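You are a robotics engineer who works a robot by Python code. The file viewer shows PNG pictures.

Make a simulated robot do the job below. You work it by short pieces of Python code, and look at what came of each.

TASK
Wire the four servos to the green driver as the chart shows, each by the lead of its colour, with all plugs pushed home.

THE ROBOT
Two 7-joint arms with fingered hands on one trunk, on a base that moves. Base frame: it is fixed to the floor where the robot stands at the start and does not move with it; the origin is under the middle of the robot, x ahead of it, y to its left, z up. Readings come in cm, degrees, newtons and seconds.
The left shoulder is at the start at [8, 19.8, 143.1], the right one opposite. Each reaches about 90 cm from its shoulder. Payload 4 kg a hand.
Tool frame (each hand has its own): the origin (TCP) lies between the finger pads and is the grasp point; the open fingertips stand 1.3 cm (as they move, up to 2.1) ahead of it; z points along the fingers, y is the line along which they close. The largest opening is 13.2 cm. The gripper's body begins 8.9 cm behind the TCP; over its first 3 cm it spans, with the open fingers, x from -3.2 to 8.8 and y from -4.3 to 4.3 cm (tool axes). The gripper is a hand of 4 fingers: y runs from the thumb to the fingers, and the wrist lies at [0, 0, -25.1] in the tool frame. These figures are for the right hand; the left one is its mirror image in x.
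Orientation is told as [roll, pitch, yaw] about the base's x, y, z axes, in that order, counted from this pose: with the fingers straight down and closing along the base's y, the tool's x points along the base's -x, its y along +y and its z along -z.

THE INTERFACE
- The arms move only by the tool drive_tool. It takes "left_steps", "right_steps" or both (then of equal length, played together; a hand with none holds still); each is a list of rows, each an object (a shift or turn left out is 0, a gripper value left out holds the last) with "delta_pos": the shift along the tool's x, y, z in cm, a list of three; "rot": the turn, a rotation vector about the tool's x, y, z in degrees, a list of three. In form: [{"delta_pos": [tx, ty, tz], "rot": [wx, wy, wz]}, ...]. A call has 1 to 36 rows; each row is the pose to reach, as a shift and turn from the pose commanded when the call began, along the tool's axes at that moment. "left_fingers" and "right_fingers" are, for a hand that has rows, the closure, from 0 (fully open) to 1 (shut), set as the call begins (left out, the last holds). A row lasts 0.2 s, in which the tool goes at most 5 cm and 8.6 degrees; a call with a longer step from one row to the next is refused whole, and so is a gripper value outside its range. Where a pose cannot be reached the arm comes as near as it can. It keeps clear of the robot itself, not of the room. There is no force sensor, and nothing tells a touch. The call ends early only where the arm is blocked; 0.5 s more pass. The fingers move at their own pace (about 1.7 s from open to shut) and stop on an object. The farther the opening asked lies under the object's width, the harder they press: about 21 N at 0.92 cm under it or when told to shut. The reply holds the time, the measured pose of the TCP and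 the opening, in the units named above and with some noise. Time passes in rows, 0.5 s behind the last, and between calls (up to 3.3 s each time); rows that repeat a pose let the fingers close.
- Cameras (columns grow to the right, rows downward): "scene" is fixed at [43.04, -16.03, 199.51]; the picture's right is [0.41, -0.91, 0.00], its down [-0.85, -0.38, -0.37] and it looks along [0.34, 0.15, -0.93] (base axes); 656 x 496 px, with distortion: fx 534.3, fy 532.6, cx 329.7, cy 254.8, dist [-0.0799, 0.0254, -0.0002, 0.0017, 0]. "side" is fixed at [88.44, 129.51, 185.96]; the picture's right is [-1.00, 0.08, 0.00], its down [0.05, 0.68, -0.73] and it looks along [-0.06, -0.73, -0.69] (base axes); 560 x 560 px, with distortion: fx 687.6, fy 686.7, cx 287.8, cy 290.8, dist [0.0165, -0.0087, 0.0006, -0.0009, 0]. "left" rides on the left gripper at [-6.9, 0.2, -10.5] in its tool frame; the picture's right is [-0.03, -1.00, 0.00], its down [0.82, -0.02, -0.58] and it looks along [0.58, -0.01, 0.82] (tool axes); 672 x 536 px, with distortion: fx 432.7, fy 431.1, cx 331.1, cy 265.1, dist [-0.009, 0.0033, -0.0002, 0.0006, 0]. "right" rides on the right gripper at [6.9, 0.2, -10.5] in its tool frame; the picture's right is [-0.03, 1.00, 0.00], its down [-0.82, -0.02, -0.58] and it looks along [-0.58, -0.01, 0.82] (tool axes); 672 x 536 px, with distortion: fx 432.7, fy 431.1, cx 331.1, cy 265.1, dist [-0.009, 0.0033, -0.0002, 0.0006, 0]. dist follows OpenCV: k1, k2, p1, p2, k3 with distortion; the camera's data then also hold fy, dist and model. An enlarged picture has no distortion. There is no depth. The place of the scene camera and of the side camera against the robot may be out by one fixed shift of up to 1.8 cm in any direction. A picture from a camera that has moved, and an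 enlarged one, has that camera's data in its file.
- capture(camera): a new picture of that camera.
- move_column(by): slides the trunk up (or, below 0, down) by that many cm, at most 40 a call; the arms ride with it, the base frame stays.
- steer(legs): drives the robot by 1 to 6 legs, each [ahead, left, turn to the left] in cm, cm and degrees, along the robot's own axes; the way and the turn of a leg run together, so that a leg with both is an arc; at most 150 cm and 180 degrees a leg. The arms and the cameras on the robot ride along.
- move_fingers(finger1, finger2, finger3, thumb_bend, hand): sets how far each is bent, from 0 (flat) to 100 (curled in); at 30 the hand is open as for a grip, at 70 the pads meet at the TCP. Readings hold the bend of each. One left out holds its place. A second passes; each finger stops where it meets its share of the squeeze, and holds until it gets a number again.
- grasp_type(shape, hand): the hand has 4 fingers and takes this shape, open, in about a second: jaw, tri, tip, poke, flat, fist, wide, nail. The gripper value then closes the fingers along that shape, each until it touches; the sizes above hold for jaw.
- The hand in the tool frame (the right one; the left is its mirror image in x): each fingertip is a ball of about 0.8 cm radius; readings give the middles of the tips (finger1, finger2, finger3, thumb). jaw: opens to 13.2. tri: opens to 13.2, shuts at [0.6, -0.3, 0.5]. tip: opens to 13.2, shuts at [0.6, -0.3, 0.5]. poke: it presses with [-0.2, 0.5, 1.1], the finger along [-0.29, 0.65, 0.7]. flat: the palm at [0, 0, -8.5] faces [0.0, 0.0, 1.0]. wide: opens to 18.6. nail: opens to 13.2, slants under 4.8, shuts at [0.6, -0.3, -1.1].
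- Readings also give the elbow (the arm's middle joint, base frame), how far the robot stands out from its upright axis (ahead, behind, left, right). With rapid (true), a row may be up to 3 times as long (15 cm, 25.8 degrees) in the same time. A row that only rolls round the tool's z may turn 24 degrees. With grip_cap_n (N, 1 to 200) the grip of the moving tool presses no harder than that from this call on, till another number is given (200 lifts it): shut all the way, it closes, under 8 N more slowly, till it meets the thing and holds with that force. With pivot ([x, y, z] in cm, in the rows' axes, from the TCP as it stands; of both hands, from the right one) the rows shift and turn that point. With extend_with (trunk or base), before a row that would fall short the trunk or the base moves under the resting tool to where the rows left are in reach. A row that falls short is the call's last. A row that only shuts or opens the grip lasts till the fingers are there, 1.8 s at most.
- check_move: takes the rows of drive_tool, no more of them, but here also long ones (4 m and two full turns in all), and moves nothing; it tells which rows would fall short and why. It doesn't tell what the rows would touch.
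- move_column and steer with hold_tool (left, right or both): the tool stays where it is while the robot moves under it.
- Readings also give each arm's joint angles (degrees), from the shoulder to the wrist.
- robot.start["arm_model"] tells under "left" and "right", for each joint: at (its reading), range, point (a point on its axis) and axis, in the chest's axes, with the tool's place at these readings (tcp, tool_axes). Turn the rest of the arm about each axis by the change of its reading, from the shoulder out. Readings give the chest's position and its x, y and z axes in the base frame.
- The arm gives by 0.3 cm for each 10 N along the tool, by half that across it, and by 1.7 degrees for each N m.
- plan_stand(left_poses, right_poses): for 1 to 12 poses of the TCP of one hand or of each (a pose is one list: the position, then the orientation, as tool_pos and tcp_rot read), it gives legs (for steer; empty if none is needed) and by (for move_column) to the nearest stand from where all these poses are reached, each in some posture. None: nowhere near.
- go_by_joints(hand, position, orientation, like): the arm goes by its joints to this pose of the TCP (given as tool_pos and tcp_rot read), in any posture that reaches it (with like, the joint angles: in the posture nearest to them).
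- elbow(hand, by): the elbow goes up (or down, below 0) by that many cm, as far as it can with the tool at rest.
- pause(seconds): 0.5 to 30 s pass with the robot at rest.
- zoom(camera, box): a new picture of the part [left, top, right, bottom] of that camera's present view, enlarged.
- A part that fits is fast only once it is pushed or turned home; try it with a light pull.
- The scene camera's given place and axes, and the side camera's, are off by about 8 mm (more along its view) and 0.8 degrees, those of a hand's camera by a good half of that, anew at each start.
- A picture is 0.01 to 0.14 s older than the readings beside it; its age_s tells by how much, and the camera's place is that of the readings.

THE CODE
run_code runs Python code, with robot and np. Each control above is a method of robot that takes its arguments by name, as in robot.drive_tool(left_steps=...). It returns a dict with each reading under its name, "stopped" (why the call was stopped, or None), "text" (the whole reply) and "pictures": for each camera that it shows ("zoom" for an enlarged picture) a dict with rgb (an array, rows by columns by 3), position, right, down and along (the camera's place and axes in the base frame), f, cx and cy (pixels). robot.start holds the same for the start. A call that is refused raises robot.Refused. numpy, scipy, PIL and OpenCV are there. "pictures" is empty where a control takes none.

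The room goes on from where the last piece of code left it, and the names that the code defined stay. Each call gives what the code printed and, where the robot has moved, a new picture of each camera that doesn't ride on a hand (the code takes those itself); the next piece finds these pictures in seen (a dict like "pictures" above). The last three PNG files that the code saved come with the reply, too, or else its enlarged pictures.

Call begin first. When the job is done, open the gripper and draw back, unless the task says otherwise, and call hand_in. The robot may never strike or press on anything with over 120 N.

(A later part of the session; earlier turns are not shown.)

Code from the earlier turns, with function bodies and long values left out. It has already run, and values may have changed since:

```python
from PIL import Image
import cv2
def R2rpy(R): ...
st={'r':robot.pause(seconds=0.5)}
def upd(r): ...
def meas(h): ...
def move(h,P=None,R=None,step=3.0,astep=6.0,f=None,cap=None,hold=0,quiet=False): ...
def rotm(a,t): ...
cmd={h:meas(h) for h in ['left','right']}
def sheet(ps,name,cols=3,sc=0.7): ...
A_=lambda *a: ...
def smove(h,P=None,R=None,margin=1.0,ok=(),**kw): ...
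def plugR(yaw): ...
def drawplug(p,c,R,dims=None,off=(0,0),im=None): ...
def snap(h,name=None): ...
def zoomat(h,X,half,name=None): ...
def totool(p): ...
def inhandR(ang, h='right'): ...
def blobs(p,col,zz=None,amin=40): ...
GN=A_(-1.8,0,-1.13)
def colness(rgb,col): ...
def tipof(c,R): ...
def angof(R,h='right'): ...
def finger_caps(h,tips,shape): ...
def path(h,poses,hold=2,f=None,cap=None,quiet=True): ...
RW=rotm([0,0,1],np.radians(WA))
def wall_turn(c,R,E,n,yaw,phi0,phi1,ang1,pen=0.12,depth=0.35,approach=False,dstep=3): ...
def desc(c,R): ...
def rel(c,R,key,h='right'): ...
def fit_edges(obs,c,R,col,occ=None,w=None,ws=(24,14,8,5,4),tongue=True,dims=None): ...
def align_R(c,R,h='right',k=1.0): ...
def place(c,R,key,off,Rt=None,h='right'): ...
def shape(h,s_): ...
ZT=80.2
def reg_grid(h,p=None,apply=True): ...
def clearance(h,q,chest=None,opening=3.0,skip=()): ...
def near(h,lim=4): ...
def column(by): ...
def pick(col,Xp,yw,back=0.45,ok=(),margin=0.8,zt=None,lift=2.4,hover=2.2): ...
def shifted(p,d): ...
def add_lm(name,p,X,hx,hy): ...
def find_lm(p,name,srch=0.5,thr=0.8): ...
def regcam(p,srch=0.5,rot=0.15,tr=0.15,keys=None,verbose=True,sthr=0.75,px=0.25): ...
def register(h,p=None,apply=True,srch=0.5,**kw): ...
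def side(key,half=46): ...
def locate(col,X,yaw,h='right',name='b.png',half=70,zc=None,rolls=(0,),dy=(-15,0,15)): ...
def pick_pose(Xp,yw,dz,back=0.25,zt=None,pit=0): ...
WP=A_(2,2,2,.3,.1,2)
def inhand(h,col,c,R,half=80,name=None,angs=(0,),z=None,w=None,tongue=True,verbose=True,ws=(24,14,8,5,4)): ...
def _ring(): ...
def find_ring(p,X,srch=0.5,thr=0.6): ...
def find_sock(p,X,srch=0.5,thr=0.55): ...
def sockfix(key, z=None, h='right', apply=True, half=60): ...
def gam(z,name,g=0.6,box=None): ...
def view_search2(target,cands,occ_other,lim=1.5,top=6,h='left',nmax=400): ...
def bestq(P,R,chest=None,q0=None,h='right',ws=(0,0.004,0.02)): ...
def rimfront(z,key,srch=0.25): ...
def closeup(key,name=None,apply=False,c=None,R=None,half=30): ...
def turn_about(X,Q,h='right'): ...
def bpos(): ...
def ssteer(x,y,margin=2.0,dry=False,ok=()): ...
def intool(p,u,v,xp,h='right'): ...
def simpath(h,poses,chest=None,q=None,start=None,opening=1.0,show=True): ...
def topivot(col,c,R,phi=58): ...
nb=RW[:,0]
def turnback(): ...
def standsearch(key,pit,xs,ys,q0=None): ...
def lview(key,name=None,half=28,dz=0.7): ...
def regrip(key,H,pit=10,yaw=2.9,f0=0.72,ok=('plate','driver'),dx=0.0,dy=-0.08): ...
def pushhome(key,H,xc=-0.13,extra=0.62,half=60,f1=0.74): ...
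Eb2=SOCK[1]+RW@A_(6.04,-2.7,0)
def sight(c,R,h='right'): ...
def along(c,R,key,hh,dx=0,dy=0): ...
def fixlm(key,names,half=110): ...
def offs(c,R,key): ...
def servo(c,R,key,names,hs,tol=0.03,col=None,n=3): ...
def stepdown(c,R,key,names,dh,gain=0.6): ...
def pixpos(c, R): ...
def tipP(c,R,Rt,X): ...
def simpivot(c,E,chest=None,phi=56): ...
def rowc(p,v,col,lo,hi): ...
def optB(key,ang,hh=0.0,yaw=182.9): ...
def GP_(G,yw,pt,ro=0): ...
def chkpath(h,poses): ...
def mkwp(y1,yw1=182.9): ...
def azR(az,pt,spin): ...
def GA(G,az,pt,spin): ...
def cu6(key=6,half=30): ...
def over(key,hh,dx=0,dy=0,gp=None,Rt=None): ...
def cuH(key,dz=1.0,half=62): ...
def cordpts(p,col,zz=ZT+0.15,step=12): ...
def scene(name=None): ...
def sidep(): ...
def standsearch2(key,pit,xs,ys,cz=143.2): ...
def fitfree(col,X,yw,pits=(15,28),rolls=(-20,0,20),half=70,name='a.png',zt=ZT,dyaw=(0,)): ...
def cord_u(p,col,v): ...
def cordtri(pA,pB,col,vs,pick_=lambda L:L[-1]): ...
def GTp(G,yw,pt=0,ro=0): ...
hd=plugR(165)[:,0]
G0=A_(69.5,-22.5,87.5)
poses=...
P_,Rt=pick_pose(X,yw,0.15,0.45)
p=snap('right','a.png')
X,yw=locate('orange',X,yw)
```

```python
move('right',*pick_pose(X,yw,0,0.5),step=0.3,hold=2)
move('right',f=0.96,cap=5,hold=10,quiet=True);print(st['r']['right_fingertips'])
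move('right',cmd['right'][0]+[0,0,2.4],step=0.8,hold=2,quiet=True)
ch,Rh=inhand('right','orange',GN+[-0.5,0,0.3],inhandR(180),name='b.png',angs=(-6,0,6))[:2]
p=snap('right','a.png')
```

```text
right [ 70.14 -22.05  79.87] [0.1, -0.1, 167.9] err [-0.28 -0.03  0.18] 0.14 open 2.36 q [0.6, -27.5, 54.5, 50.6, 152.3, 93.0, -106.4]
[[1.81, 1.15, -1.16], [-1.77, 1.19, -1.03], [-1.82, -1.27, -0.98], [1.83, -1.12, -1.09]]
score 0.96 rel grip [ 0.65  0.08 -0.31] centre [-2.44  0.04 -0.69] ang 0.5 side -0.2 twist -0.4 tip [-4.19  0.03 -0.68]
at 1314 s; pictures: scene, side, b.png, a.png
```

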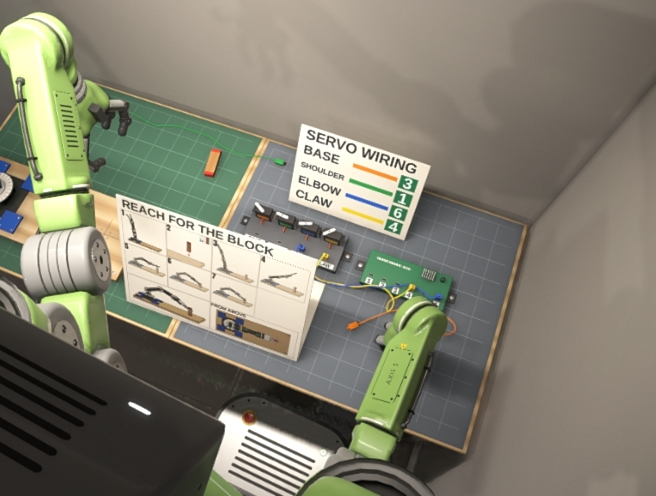

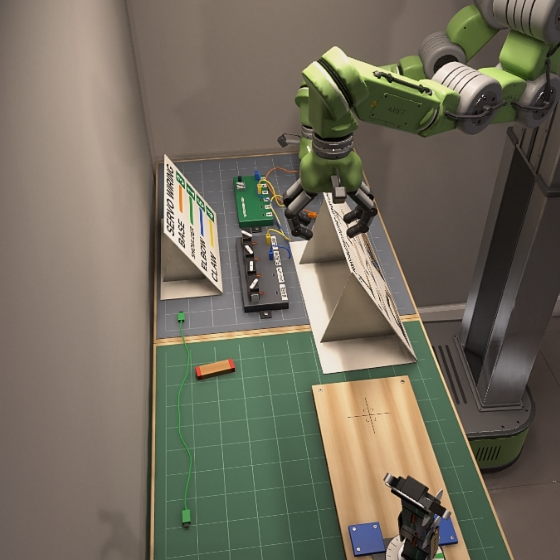

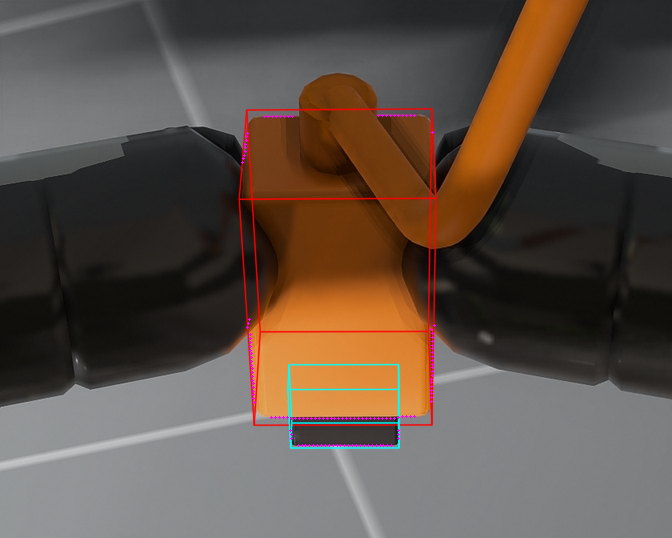

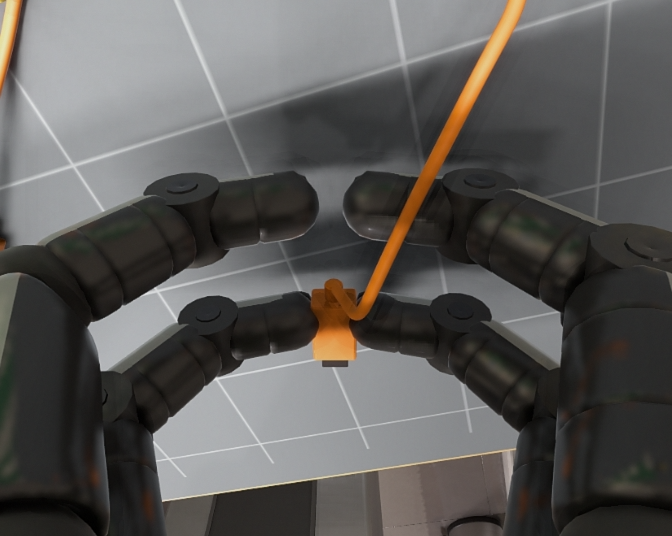

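```python
wp=[GP_((74,-20,90),160,0),GP_((82,-14,93),150,20),GP_((87.5,-11,89),182.9,56)]
for w_ in wp: smove('right',*w_,step=1.5,astep=4,quiet=True)
move('right',hold=2)
p=snap('right','c.png');print(register('right',p,srch=0.6))
ch,Rh=inhand('right','orange',ch,Rh,angs=(0,))[:2]
c2,R2=wall_turn(ch,inhandR(180-angof(Rh)),Eb2,nb,182.9,56,56,7,depth=0.45,approach=True,pen=0.08)
ch,Rh=inhand('right','orange',c2,R2,name='b.png',angs=(-6,0,6))[:2]
snap('right','a.png');
```

```text
right [ 89.18 -10.92  89.94] [0.2, 55.8, -177.0] err [-0.26 -0.02  0.08] 0.24 open 0.59 q [-17.9, -21.2, 38.5, 63.2, 144.2, 32.9, -65.4]
reg [1, 2, 3, 'L1', 'L2'] shift [-0.01  0.01  0.06 -0.01  0.   -0.18] res 1.0
[-0.01  0.01  0.06 -0.01  0.   -0.18]
score 0.96 rel grip [ 0.59  0.02 -0.31] centre [-2.39  0.05 -0.77] ang 1.2 side 0.1 twist -0.6 tip [-4.14  0.05 -0.73]
right [ 92.9  -11.43  85.14] err [-0.04  0.07  0.09]
score 0.88 rel grip [ 0.47  0.07 -0.15] centre [-2.23  0.05 -0.88] ang 8.1 side -0.3 twist -0.4 tip [-3.96  0.04 -0.64]
at 1325 s; pictures: scene, side, c.png, b.png, a.png
```

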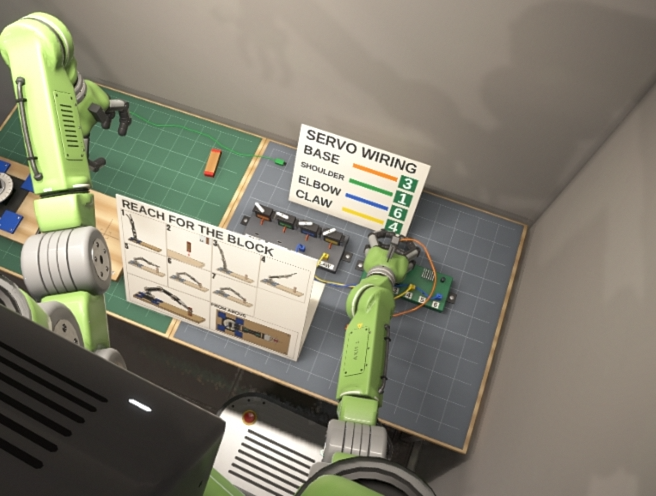

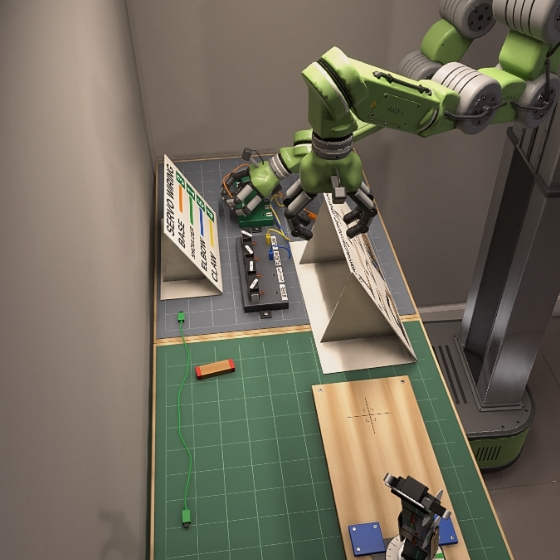

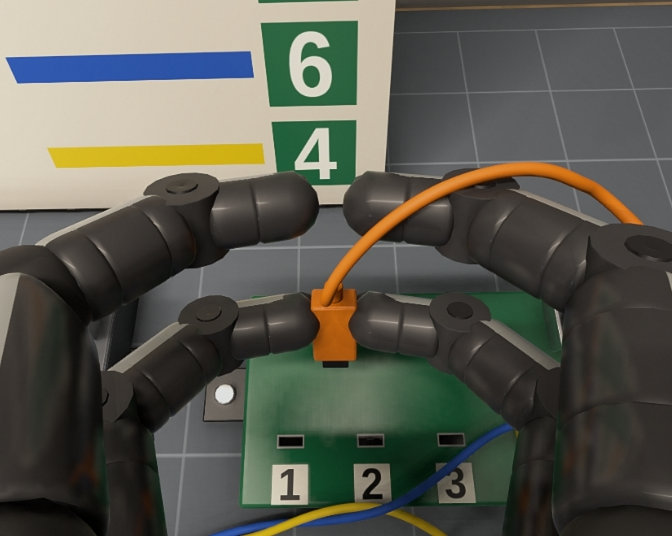

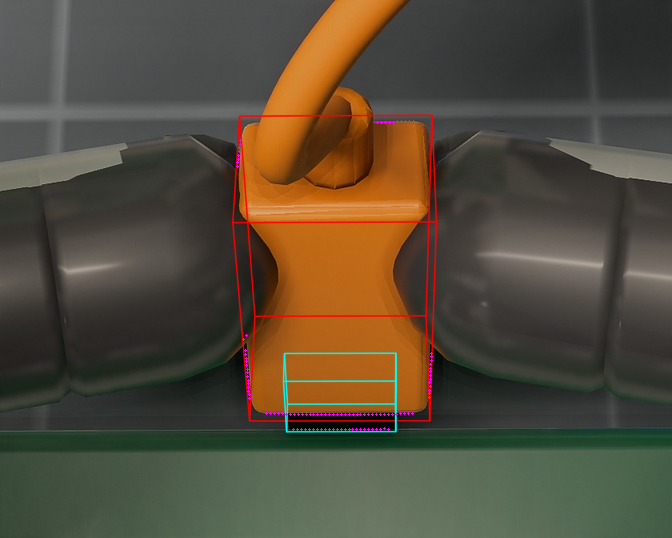

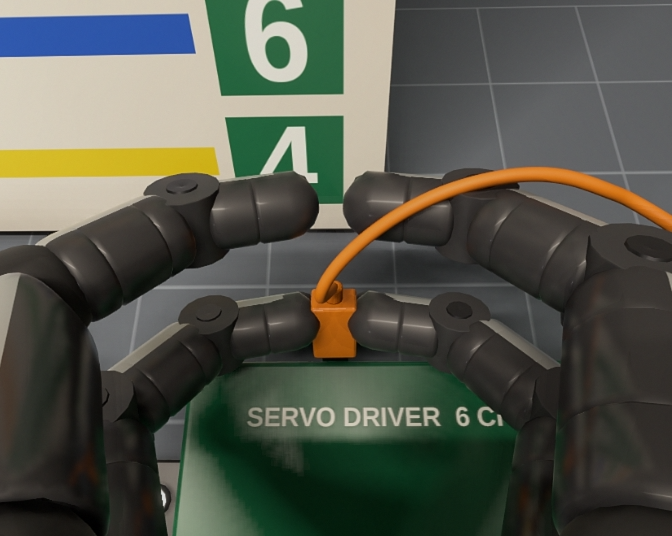

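```python
P_=cmd['right'][0].copy()
move('right',P_+RW@A_(0.6,0,0.3),step=0.3,quiet=True)
move('right',P_+RW@A_(0.4,0,3.0),step=0.8,quiet=True)
wp=[GP_((86.5,-11,89.5),180,62),GP_((85,-10.5,89),182,72),GP_((84,-9.8,88.5),182.9,81)]
simpath('right',wp)
for w_ in wp: smove('right',*w_,step=1.2,astep=3,quiet=True)
move('right',hold=2)
p=snap('right','c.png');print(register('right',p,srch=0.6))
ch,Rh=inhand('right','orange',ch,Rh,angs=(-4,0,4))[:2]
Rt=align_R(ch,Rh);print(R2rpy(Rt))
smove('right',*place(ch,Rh,1,(-0.9,0,1.8),Rt),step=0.8,astep=3,quiet=True,ok=('driver',))
smove('right',*along(ch,Rh,1,0.9),step=0.5,hold=3,ok=('driver','sink'))
p=snap('right','a.png');print(register('right',p,srch=0.5))
ch,Rh=inhand('right','orange',ch,Rh,name='b.png')[:2]
rel(ch,Rh,1);print(offs(ch,Rh,1),sight(ch,Rh))
```

```text
plan right ikerr 0.00 [-21. -20.  30.  68. 127.  30. -45.] {}
plan right ikerr 0.00 [-23. -14.  11.  77.  93.  23.  -8.] {}
plan right ikerr 0.00 [-25.  -8.  -1.  76.  52.  30.  30.] {}
right [85.24 -9.67 89.95] [1.0, 80.7, -175.9] err [-0.16  0.06 -0.15] 0.4 open 0.56 q [-25.2, -8.3, -2.1, 77.2, 52.3, 29.2, 28.9]
reg [1, 2, 3, 'L1'] shift [ 0.03 -0.03  0.01 -0.09 -0.01  0.16] res 0.6
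[ 0.03 -0.03  0.01 -0.09 -0.01  0.16]
score 0.95 rel grip [ 0.79  0.04 -0.49] centre [-2.55  0.05 -0.56] ang 3.0 side -0.2 twist -0.2 tip [-4.29  0.04 -0.47]
[   4.45   87.02 -172.48]
right [83.73 -9.23 87.46] [1.6, 87.0, -175.3] err [-0.28  0.02 -0.09] 0.15 open 0.56 q [-28.1, -1.2, -8.4, 64.7, 29.2, 45.9, 45.3]
   near {'driver': (2.6, 'finger'), 'table': (2.7, 'box')}
reg ['L1', 'txt'] shift [-0.09  0.03  0.09 -0.01 -0.03  0.01] res 0.2
[-0.09  0.03  0.09 -0.01 -0.03  0.01]
score 0.78 rel grip [ 1.    0.01 -0.81] centre [-2.8   0.02 -0.29] ang -0.7 side 0.1 twist -0.0 tip [-4.55  0.02 -0.31]
tip-socket [-0.672, 0.034, 0.731] lean x -3.6 y -0.4 yaw 0.2
(array([-0.08,  0.05,  0.  ]), np.float64(0.731240651832124)) [ 0.81  0.02 -1.  ]
at 1334 s; pictures: scene, side, c.png, a.png, b.png
```

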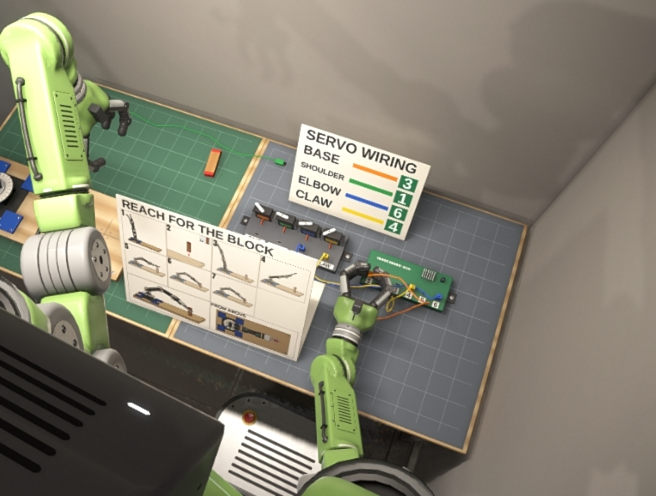

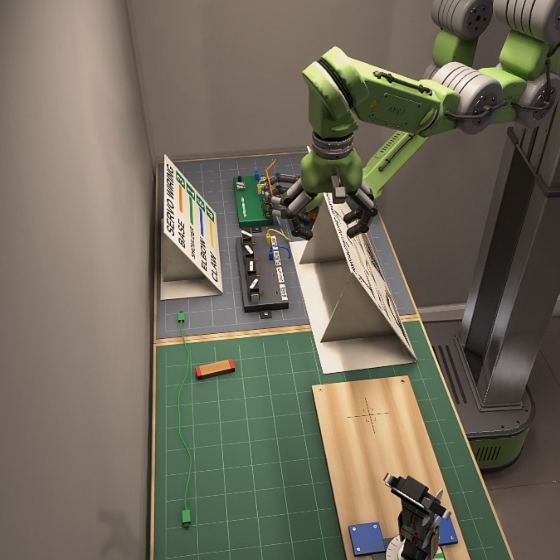

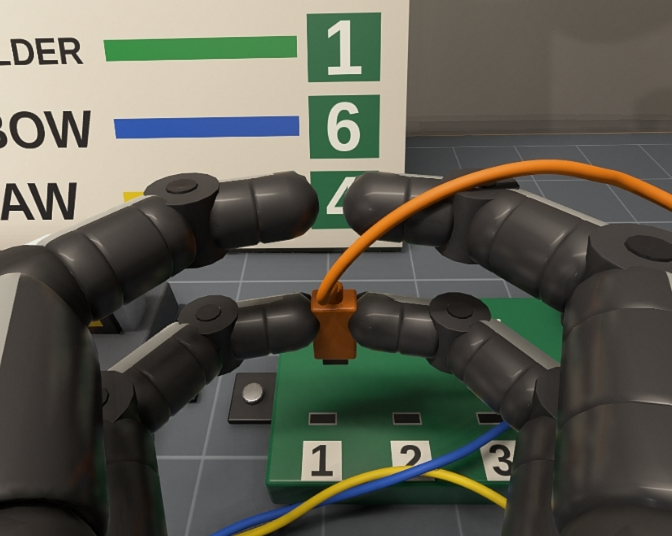

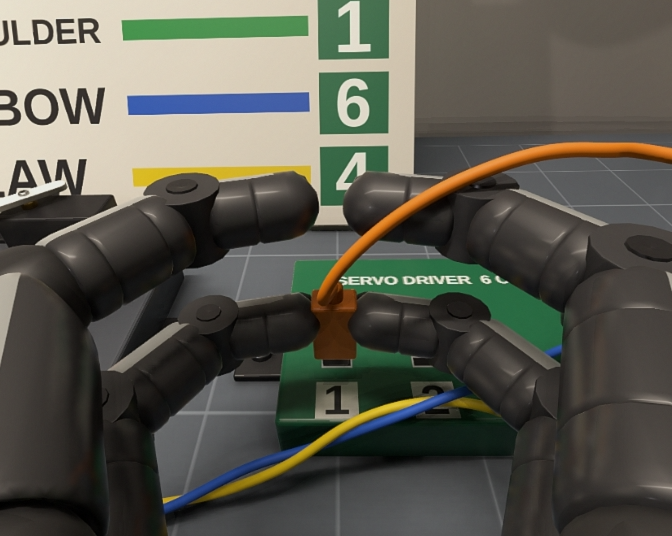

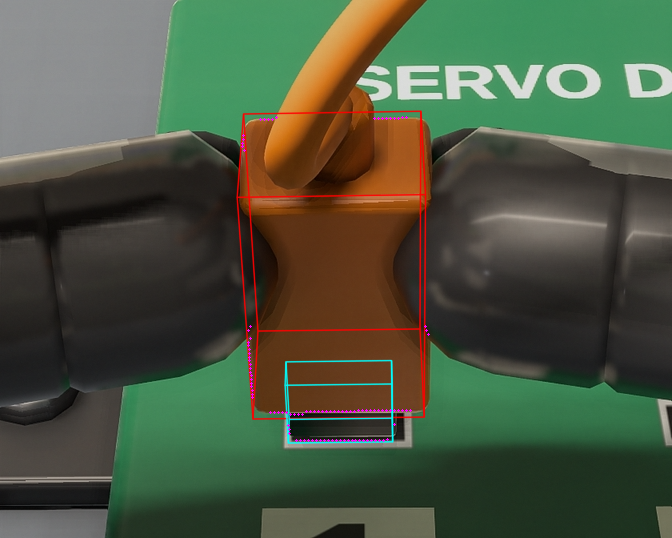

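```python
print(WP)
z=zoomat('right',cmd['right'][0]+cmd['right'][1]@ch,80)
cn=colness(z['rgb'],'orange');print(cn.min(),cn.max())
f_=cv2.GaussianBlur(z['rgb'].astype(np.float32),(0,0),1.0)
c2_=(f_[...,0]-0.5*f_[...,1]-0.5*f_[...,2])/(f_.sum(2)+30)
sheet([np.dstack([np.clip((cn-cn.min())/(cn.max()-cn.min())*255,0,255).astype(np.uint8)]*3),np.dstack([np.clip(c2_*700,0,255).astype(np.uint8)]*3)],'a.png',2,1)
```

```text
[2.  2.  2.  0.3 0.1 2. ]
-0.08833175 0.42669874
at 1334 s; pictures: a.png
```

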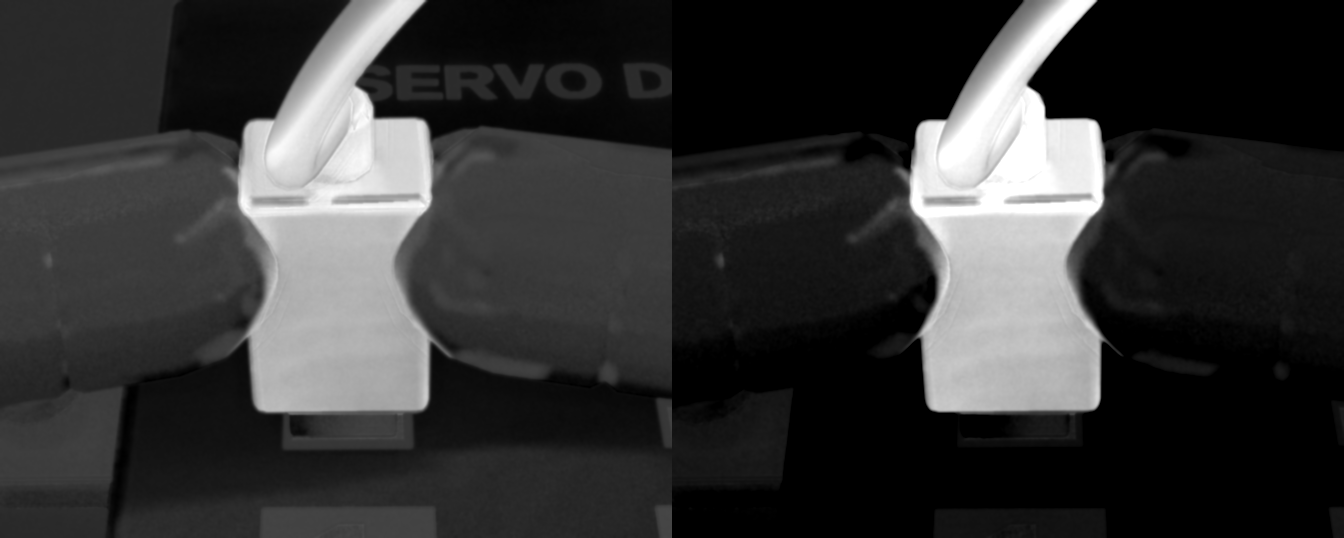

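```python
def refit(col,ang,back=0.55,off=0.33,name='b.png',tongue=False,w=(6,2,6,.3,.1,2),y=0.04):
    R_=inhandR(180-ang);n_=A_(np.sin(np.radians(ang)),0,np.cos(np.radians(ang)))
    c_=A_(-1.8,y,-1.05)+R_[:,0]*back+n_*off
    return inhand('right',col,c_,R_,name=name,tongue=tongue,w=w,ws=(14,8,5,4))[:2]
for a_ in (3,8): ch,Rh=refit('orange',a_)
rel(ch,Rh,1)
```

```text
score 0.75 rel grip [ 0.62  0.05 -0.53] centre [-2.43  0.05 -0.6 ] ang -2.8 side -0.1 twist -0.0 tip [-4.18  0.05 -0.68]
score 0.76 rel grip [ 0.63  0.05 -0.54] centre [-2.44  0.05 -0.59] ang -2.9 side -0.3 twist 0.5 tip [-4.19  0.04 -0.68]
tip-socket [-1.019, 0.017, 1.107] lean x -5.9 y 0.0 yaw 0.6
at 1334 s; pictures: b.png
```

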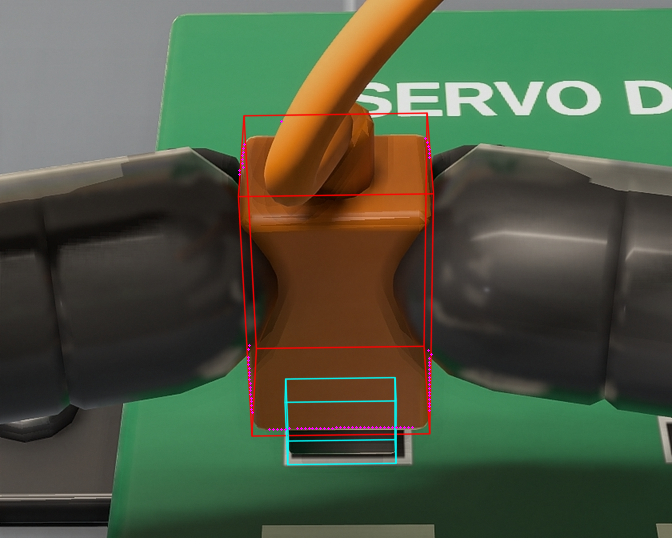

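```python
def refit(col,ang,back=0.55,off=0.33,name='b.png',tongue=False,w=(4,2,4,.3,.4,2),y=0.04,z=None):
    best=None
    t,Rt=cmd['right'];z=zoomat('right',t+Rt@(GN+A_(-0.55,0,0.35)),80) if z is None else z
    zt=totool(z);tips=[np.array(t) for t in st['r']['right_fingertips']];occ=finger_caps('right',tips,None)
    for da in (-4,0,4):
      for db in (-0.15,0,0.15):
        R_=inhandR(180-ang-da);n_=A_(np.sin(np.radians(ang+da)),0,np.cos(np.radians(ang+da)))
        c_=A_(-1.8,y,-1.05)+R_[:,0]*(back+db)+n_*off
        r_=fit_edges([zt],c_,R_,col,occ,w=w,tongue=tongue,ws=(24,14,8,5,4))
        if best is None or r_[2]>best[2]: best=r_
    c,R,sc,data=best;g=np.mean([t for t in tips if t[0]<0],0)
    print('score %.2f'%sc,'rel grip',R.T@(c-g),end=' ');desc(c,R);im=drawplug(zt,c,R)
    for d in data:
        for b in d[3]: cv2.circle(im,tuple(b.round().astype(int).tolist()),1,(255,0,255),-1)
    if name: Image.fromarray(im).save(name)
    return c,R
ch,Rh=refit('orange',6);rel(ch,Rh,1)
```

```text
score 0.93 rel grip [ 0.68  0.05 -0.34] centre [-2.44  0.05 -0.69] ang 5.0 side -0.2 twist 0.2 tip [-4.18  0.04 -0.53]
tip-socket [-0.876, 0.015, 1.109] lean x 2.1 y -0.0 yaw 0.4
at 1334 s; pictures: b.png
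```

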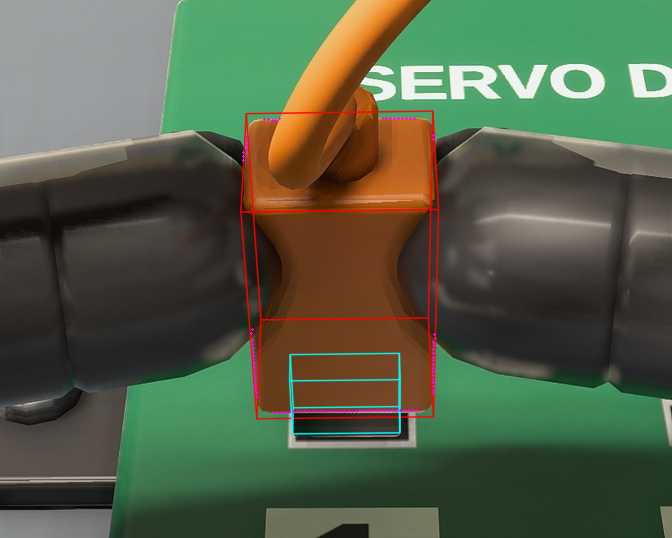

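```python
Rt=align_R(ch,Rh);Rt=rotm(RW[:,1],np.radians(1.5))@Rt;print(R2rpy(Rt),Rt[:,2])
tp=cmd['right'][0]+cmd['right'][1]@tipof(ch,Rh)
move('right',tp-Rt@tipof(ch,Rh),Rt,astep=2,quiet=True)
move('right',*along(ch,Rh,1,0.85),step=0.2,hold=2)
p=snap('right');print(register('right',p,srch=0.4));rel(ch,Rh,1)
ims=[]
for dh in (0.25,0.2,0.15,0.1):
    stepdown(ch,Rh,1,['L1'],dh);ims.append(cu6(1))
sheet(ims,'a.png',2,1)
ch2,Rh2=refit('orange',5);rel(ch2,Rh2,1)
```

```text
[   1.93   83.46 -175.38] [ 0.99  0.05 -0.11]
right [84.25 -9.24 87.31] [-0.5, 83.4, -177.7] err [-0.19 -0.01 -0.02] 0.3 open 0.56 q [-27.7, -2.6, -6.9, 67.6, 37.1, 39.9, 40.9]
reg ['L1', 'txt'] shift [ 0.02  0.04 -0.07  0.    0.01  0.03] res 0.2
[ 0.02  0.04 -0.07  0.    0.01  0.03]
tip-socket [-0.584, 0.023, 0.78] lean x -1.5 y 0.0 yaw 0.0
h 0.53 off -0.010 0.048 meas err [-0.33 -0.11 -0.15]
h 0.33 off 0.095 -0.002 meas err [-0.26 -0.03 -0.13]
h 0.18 off 0.014 -0.052 meas err [-0.25 -0.06 -0.  ]
h 0.08 off 0.045 0.040 meas err [-0.24  0.02 -0.05]
score 0.91 rel grip [ 0.57  0.05 -0.21] centre [-2.33  0.05 -0.82] ang 6.3 side -0.5 twist 1.7 tip [-4.07  0.03 -0.63]
tip-socket [-0.094, 0.052, 0.197] lean x -0.3 y 0.3 yaw 1.5
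at 1340 s; pictures: scene, side, a.png, b.png
```

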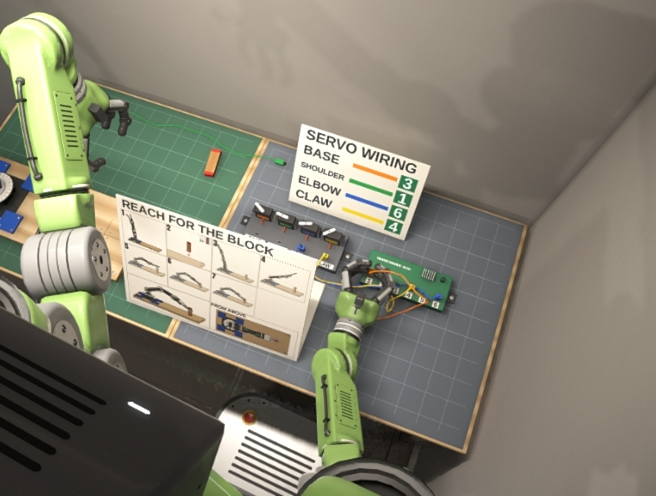

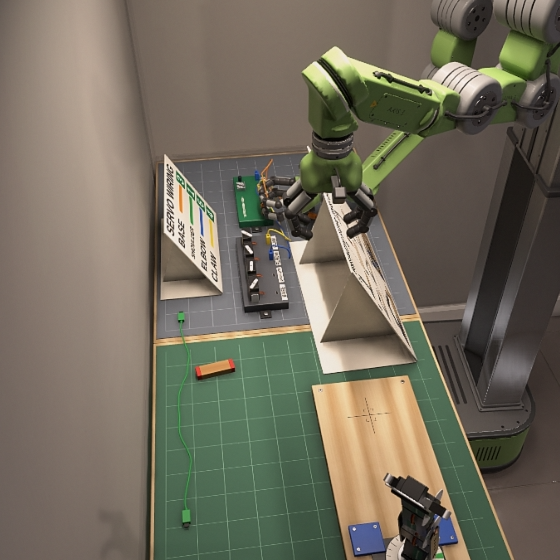

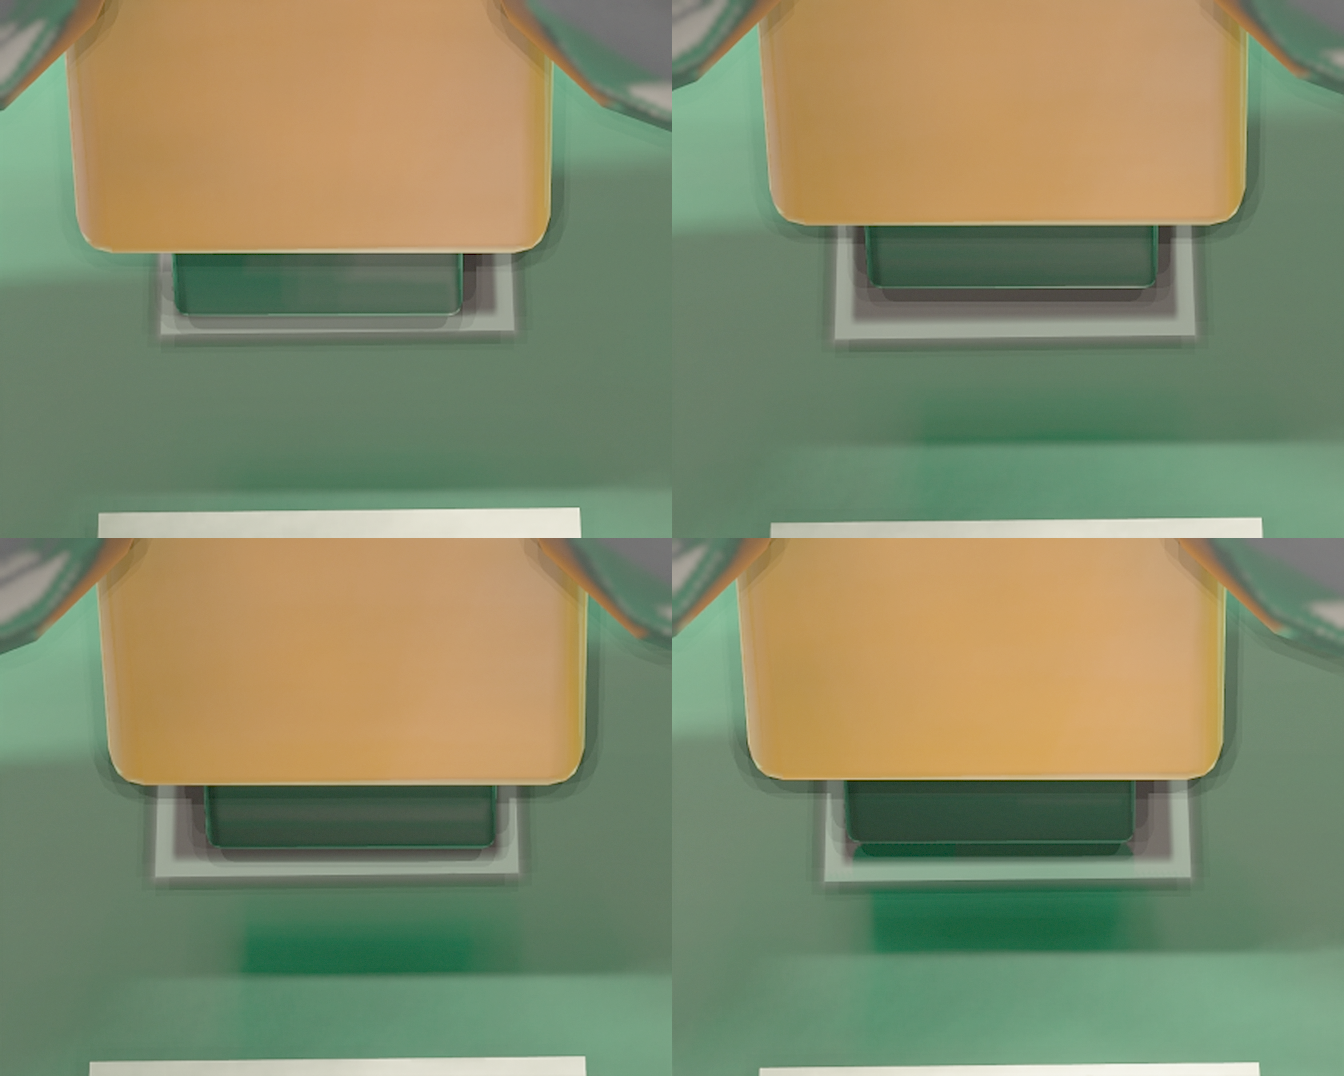

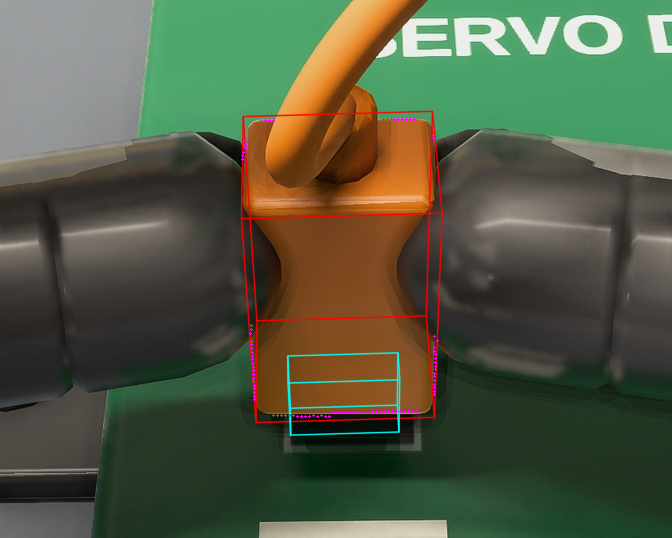

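```python
P0=cmd['right'][0].copy();ims=[]
for o in [(0.03,-0.03,-0.05),(0.04,-0.03,-0.12)]:
    move('right',P0+RW@A_(*o),step=0.1,hold=2,quiet=True);ims.append(cu6(1))
sheet(ims,'a.png',2,1);print(st['r']['right_fingertips'],meas('right')[0]-P0)
```

```text
[[1.81, 1.15, -1.16], [-1.8, 1.21, -1.03], [-1.77, -1.2, -1.15], [1.83, -1.12, -1.09]] [-0.16  0.01 -0.14]
at 1341 s; pictures: scene, side, a.png
```

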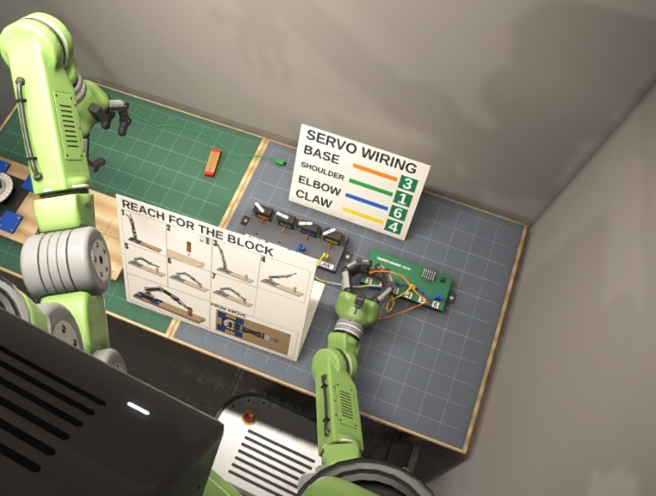

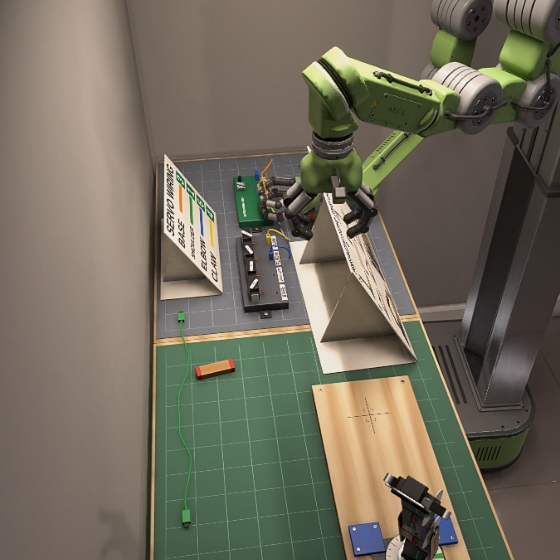

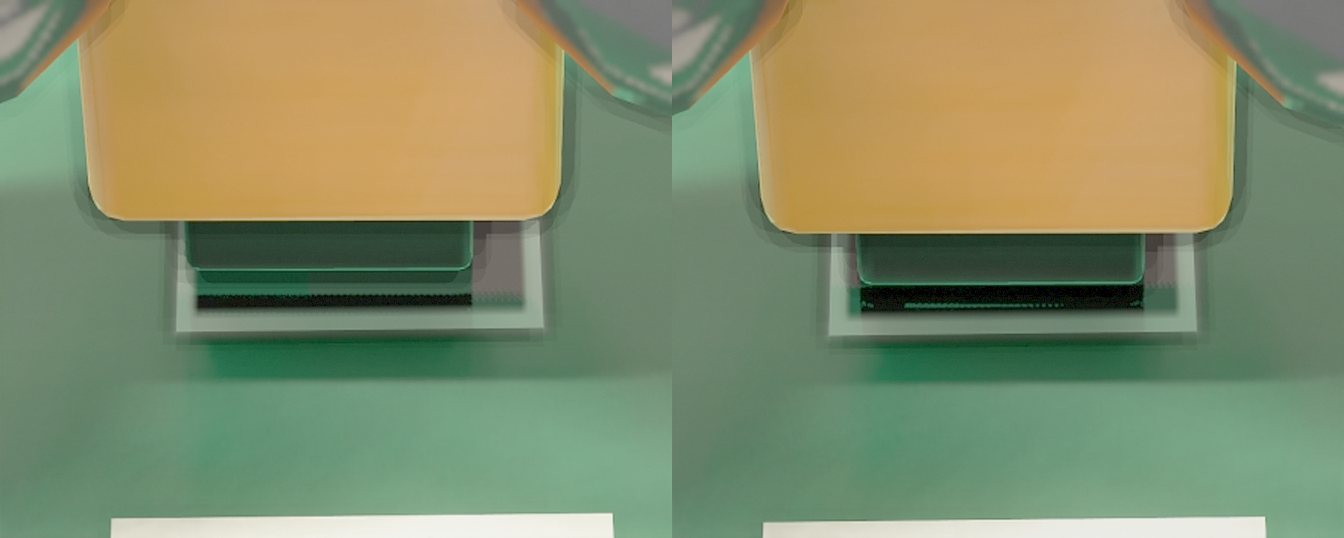

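```python
ims=[]
move('right',P0+RW@A_(-0.02,-0.06,-0.08),step=0.1,hold=1,quiet=True);ims.append(cu6(1))
move('right',P0+RW@A_(-0.02,-0.06,-0.2),step=0.1,hold=1,quiet=True);ims.append(cu6(1))
move('right',f=0.97,cap=16,hold=3,quiet=True);ims.append(cu6(1))
move('right',P0+RW@A_(-0.02,-0.06,-0.4),step=0.1,hold=1,quiet=True);ims.append(cu6(1))
sheet(ims,'a.png',2,1);print(st['r']['right_fingertips'],meas('right')[0]-P0)
ch2,Rh2=refit('orange',7);rel(ch2,Rh2,1)
```

```text
[[1.7, 1.05, -1.11], [-1.76, 1.17, -1.03], [-1.81, -1.26, -1.0], [1.88, -1.05, -1.1]] [-0.27 -0.04 -0.31]
score 0.85 rel grip [ 0.52  0.12 -0.19] centre [-2.28  0.08 -0.76] ang 7.5 side -0.0 twist -1.1 tip [-4.02  0.08 -0.54]
tip-socket [-0.016, -0.054, -0.158] lean x 0.9 y -0.2 yaw -1.2
at 1345 s; pictures: scene, side, a.png, b.png
```

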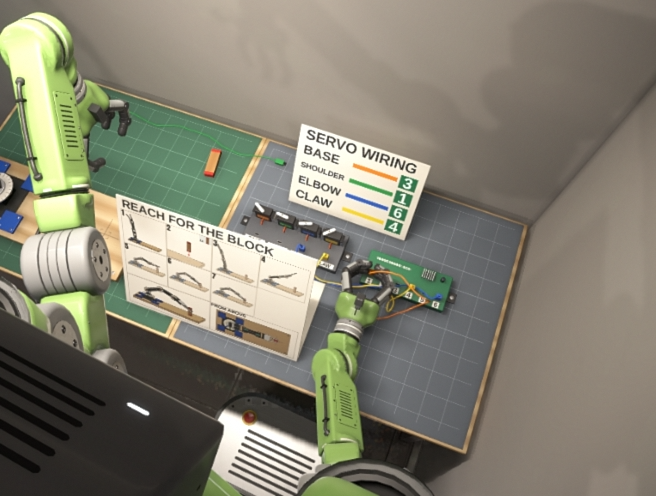

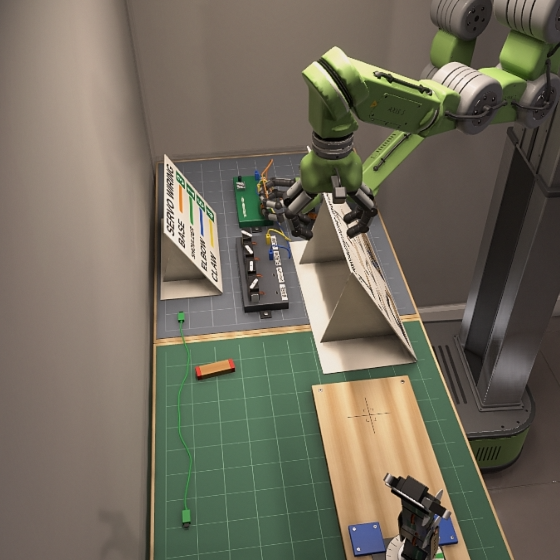

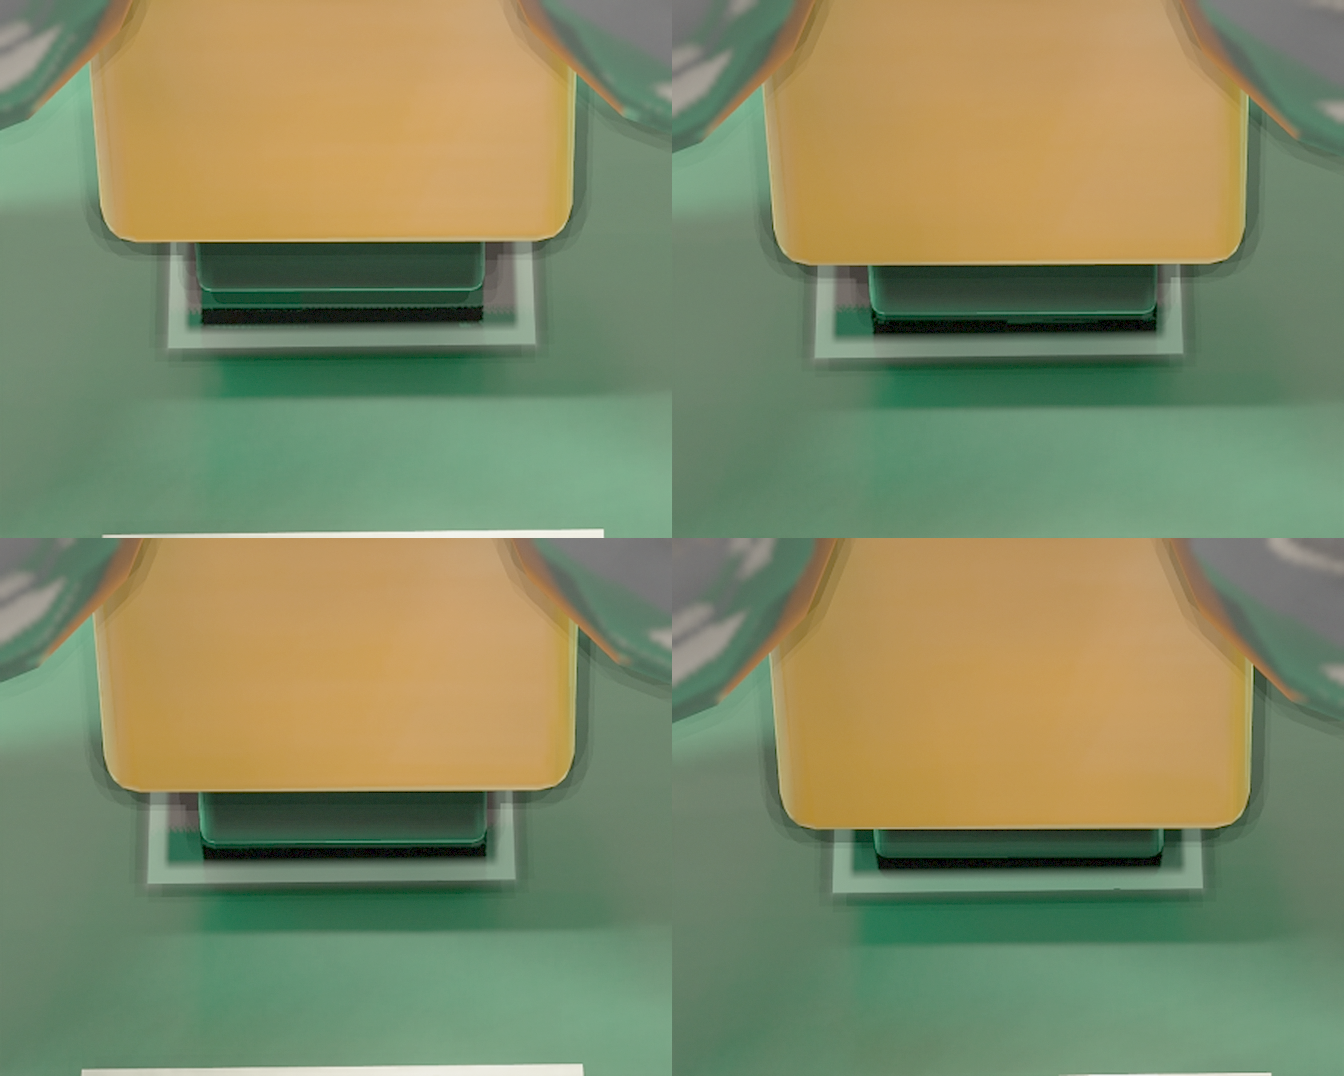

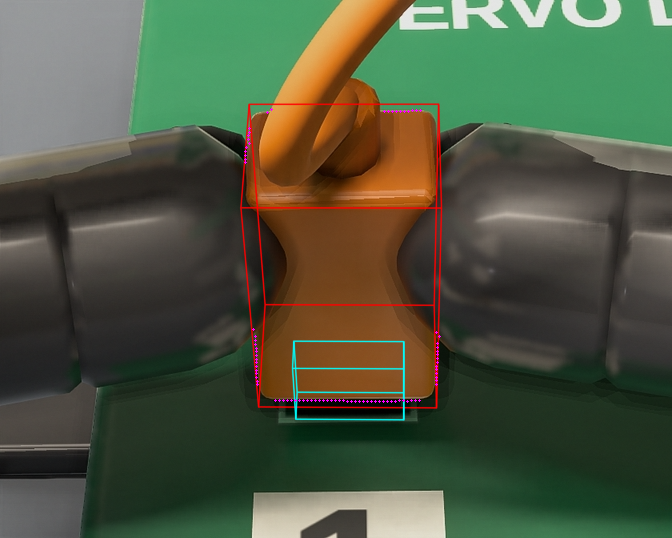

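```python
ims=[]
for o in [(-0.02,-0.06,-0.62),(-0.04,-0.06,-0.85)]:
    move('right',P0+RW@A_(*o),step=0.1,hold=2,quiet=True,cap=18);ims.append(cu6(1,40));print(meas('right')[0]-P0)
sheet(ims,'a.png',2,1);print(st['r']['right_fingertips'],near('right',3))
ch2,Rh2=refit('orange',7,back=0.4);rel(ch2,Rh2,1)
```

```text
[-0.44 -0.   -0.46]
[-0.41 -0.04 -0.71]
[[1.7, 1.05, -1.11], [-1.76, 1.17, -1.03], [-1.81, -1.26, -1.0], [1.88, -1.05, -1.1]] {'plate': (2.9, 'finger'), 'driver': (0.9, 'finger'), 'table': (1.8, 'box')}
score 0.84 rel grip [ 0.46  0.11 -0.13] centre [-2.22  0.07 -0.82] ang 7.7 side -0.3 twist -0.2 tip [-3.96  0.06 -0.58]
tip-socket [-0.077, -0.037, -0.545] lean x 1.2 y 0.1 yaw -0.4
at 1348 s; pictures: scene, side, a.png, b.png
```

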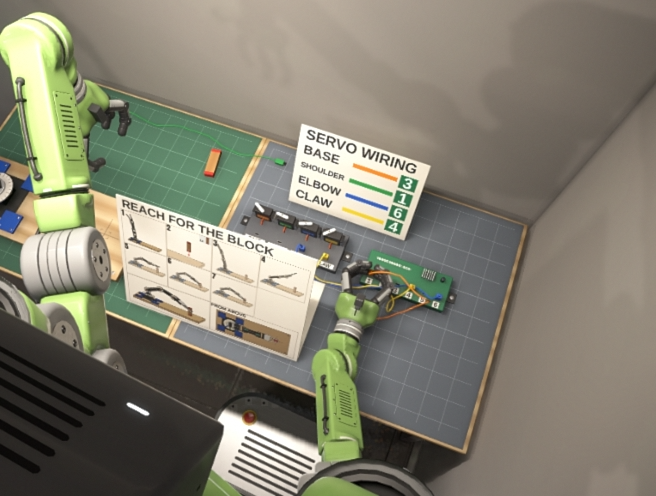

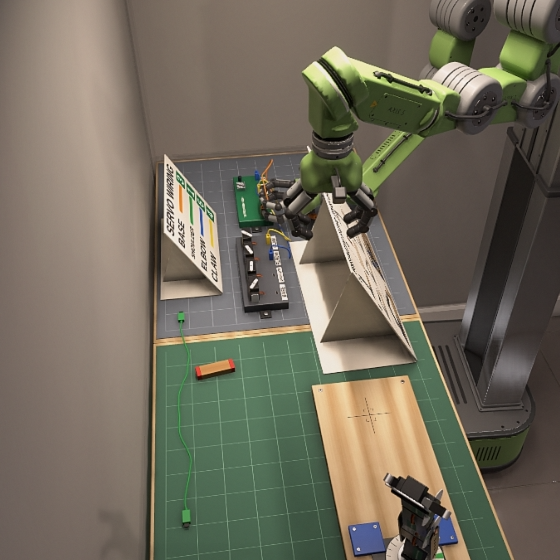

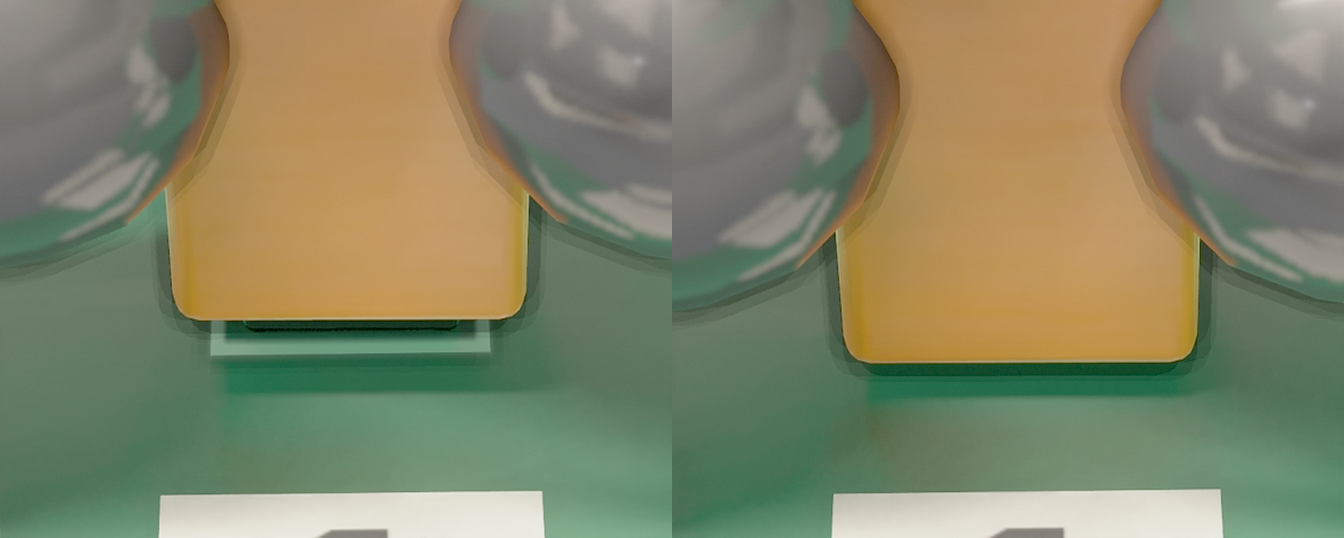

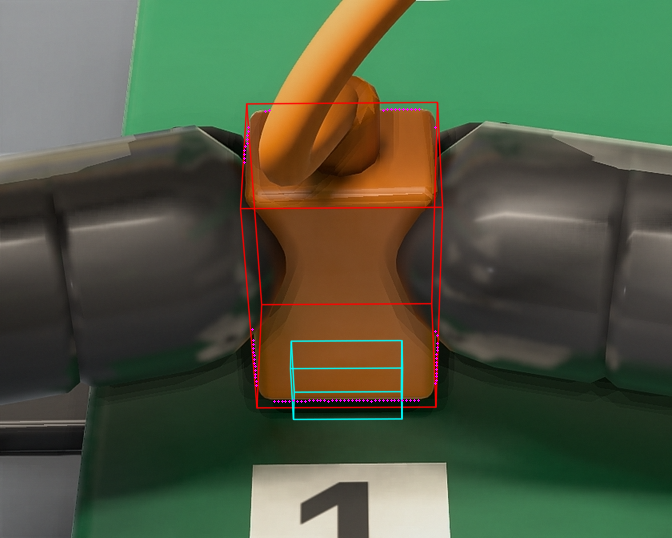

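```python
move('right',P0+RW@A_(-0.04,-0.06,-0.72),step=0.1,hold=1,quiet=True)
move('right',f=0.84,hold=5,quiet=True)
move('right',cmd['right'][0]+[0,0,0.8],step=0.4,f=0.7,hold=4,quiet=True)
snap('right','b.png')
for i in range(3): upd(robot.move_fingers(finger1=15,hand='right'))
print(st['r']['right_fingertips'])
snap('right','c.png')
smove('right',cmd['right'][0]+RW@A_(-4,-0.5,0.8),step=0.8,hold=2,ok=('driver',),quiet=True)
snap('right','a.png');
```

```text
[[1.78, 7.64, 0.23], [-1.81, 2.65, -1.04], [-1.83, -2.74, -1.11], [1.85, -2.81, -1.02]]
at 1358 s; pictures: scene, side, b.png, c.png, a.png
```

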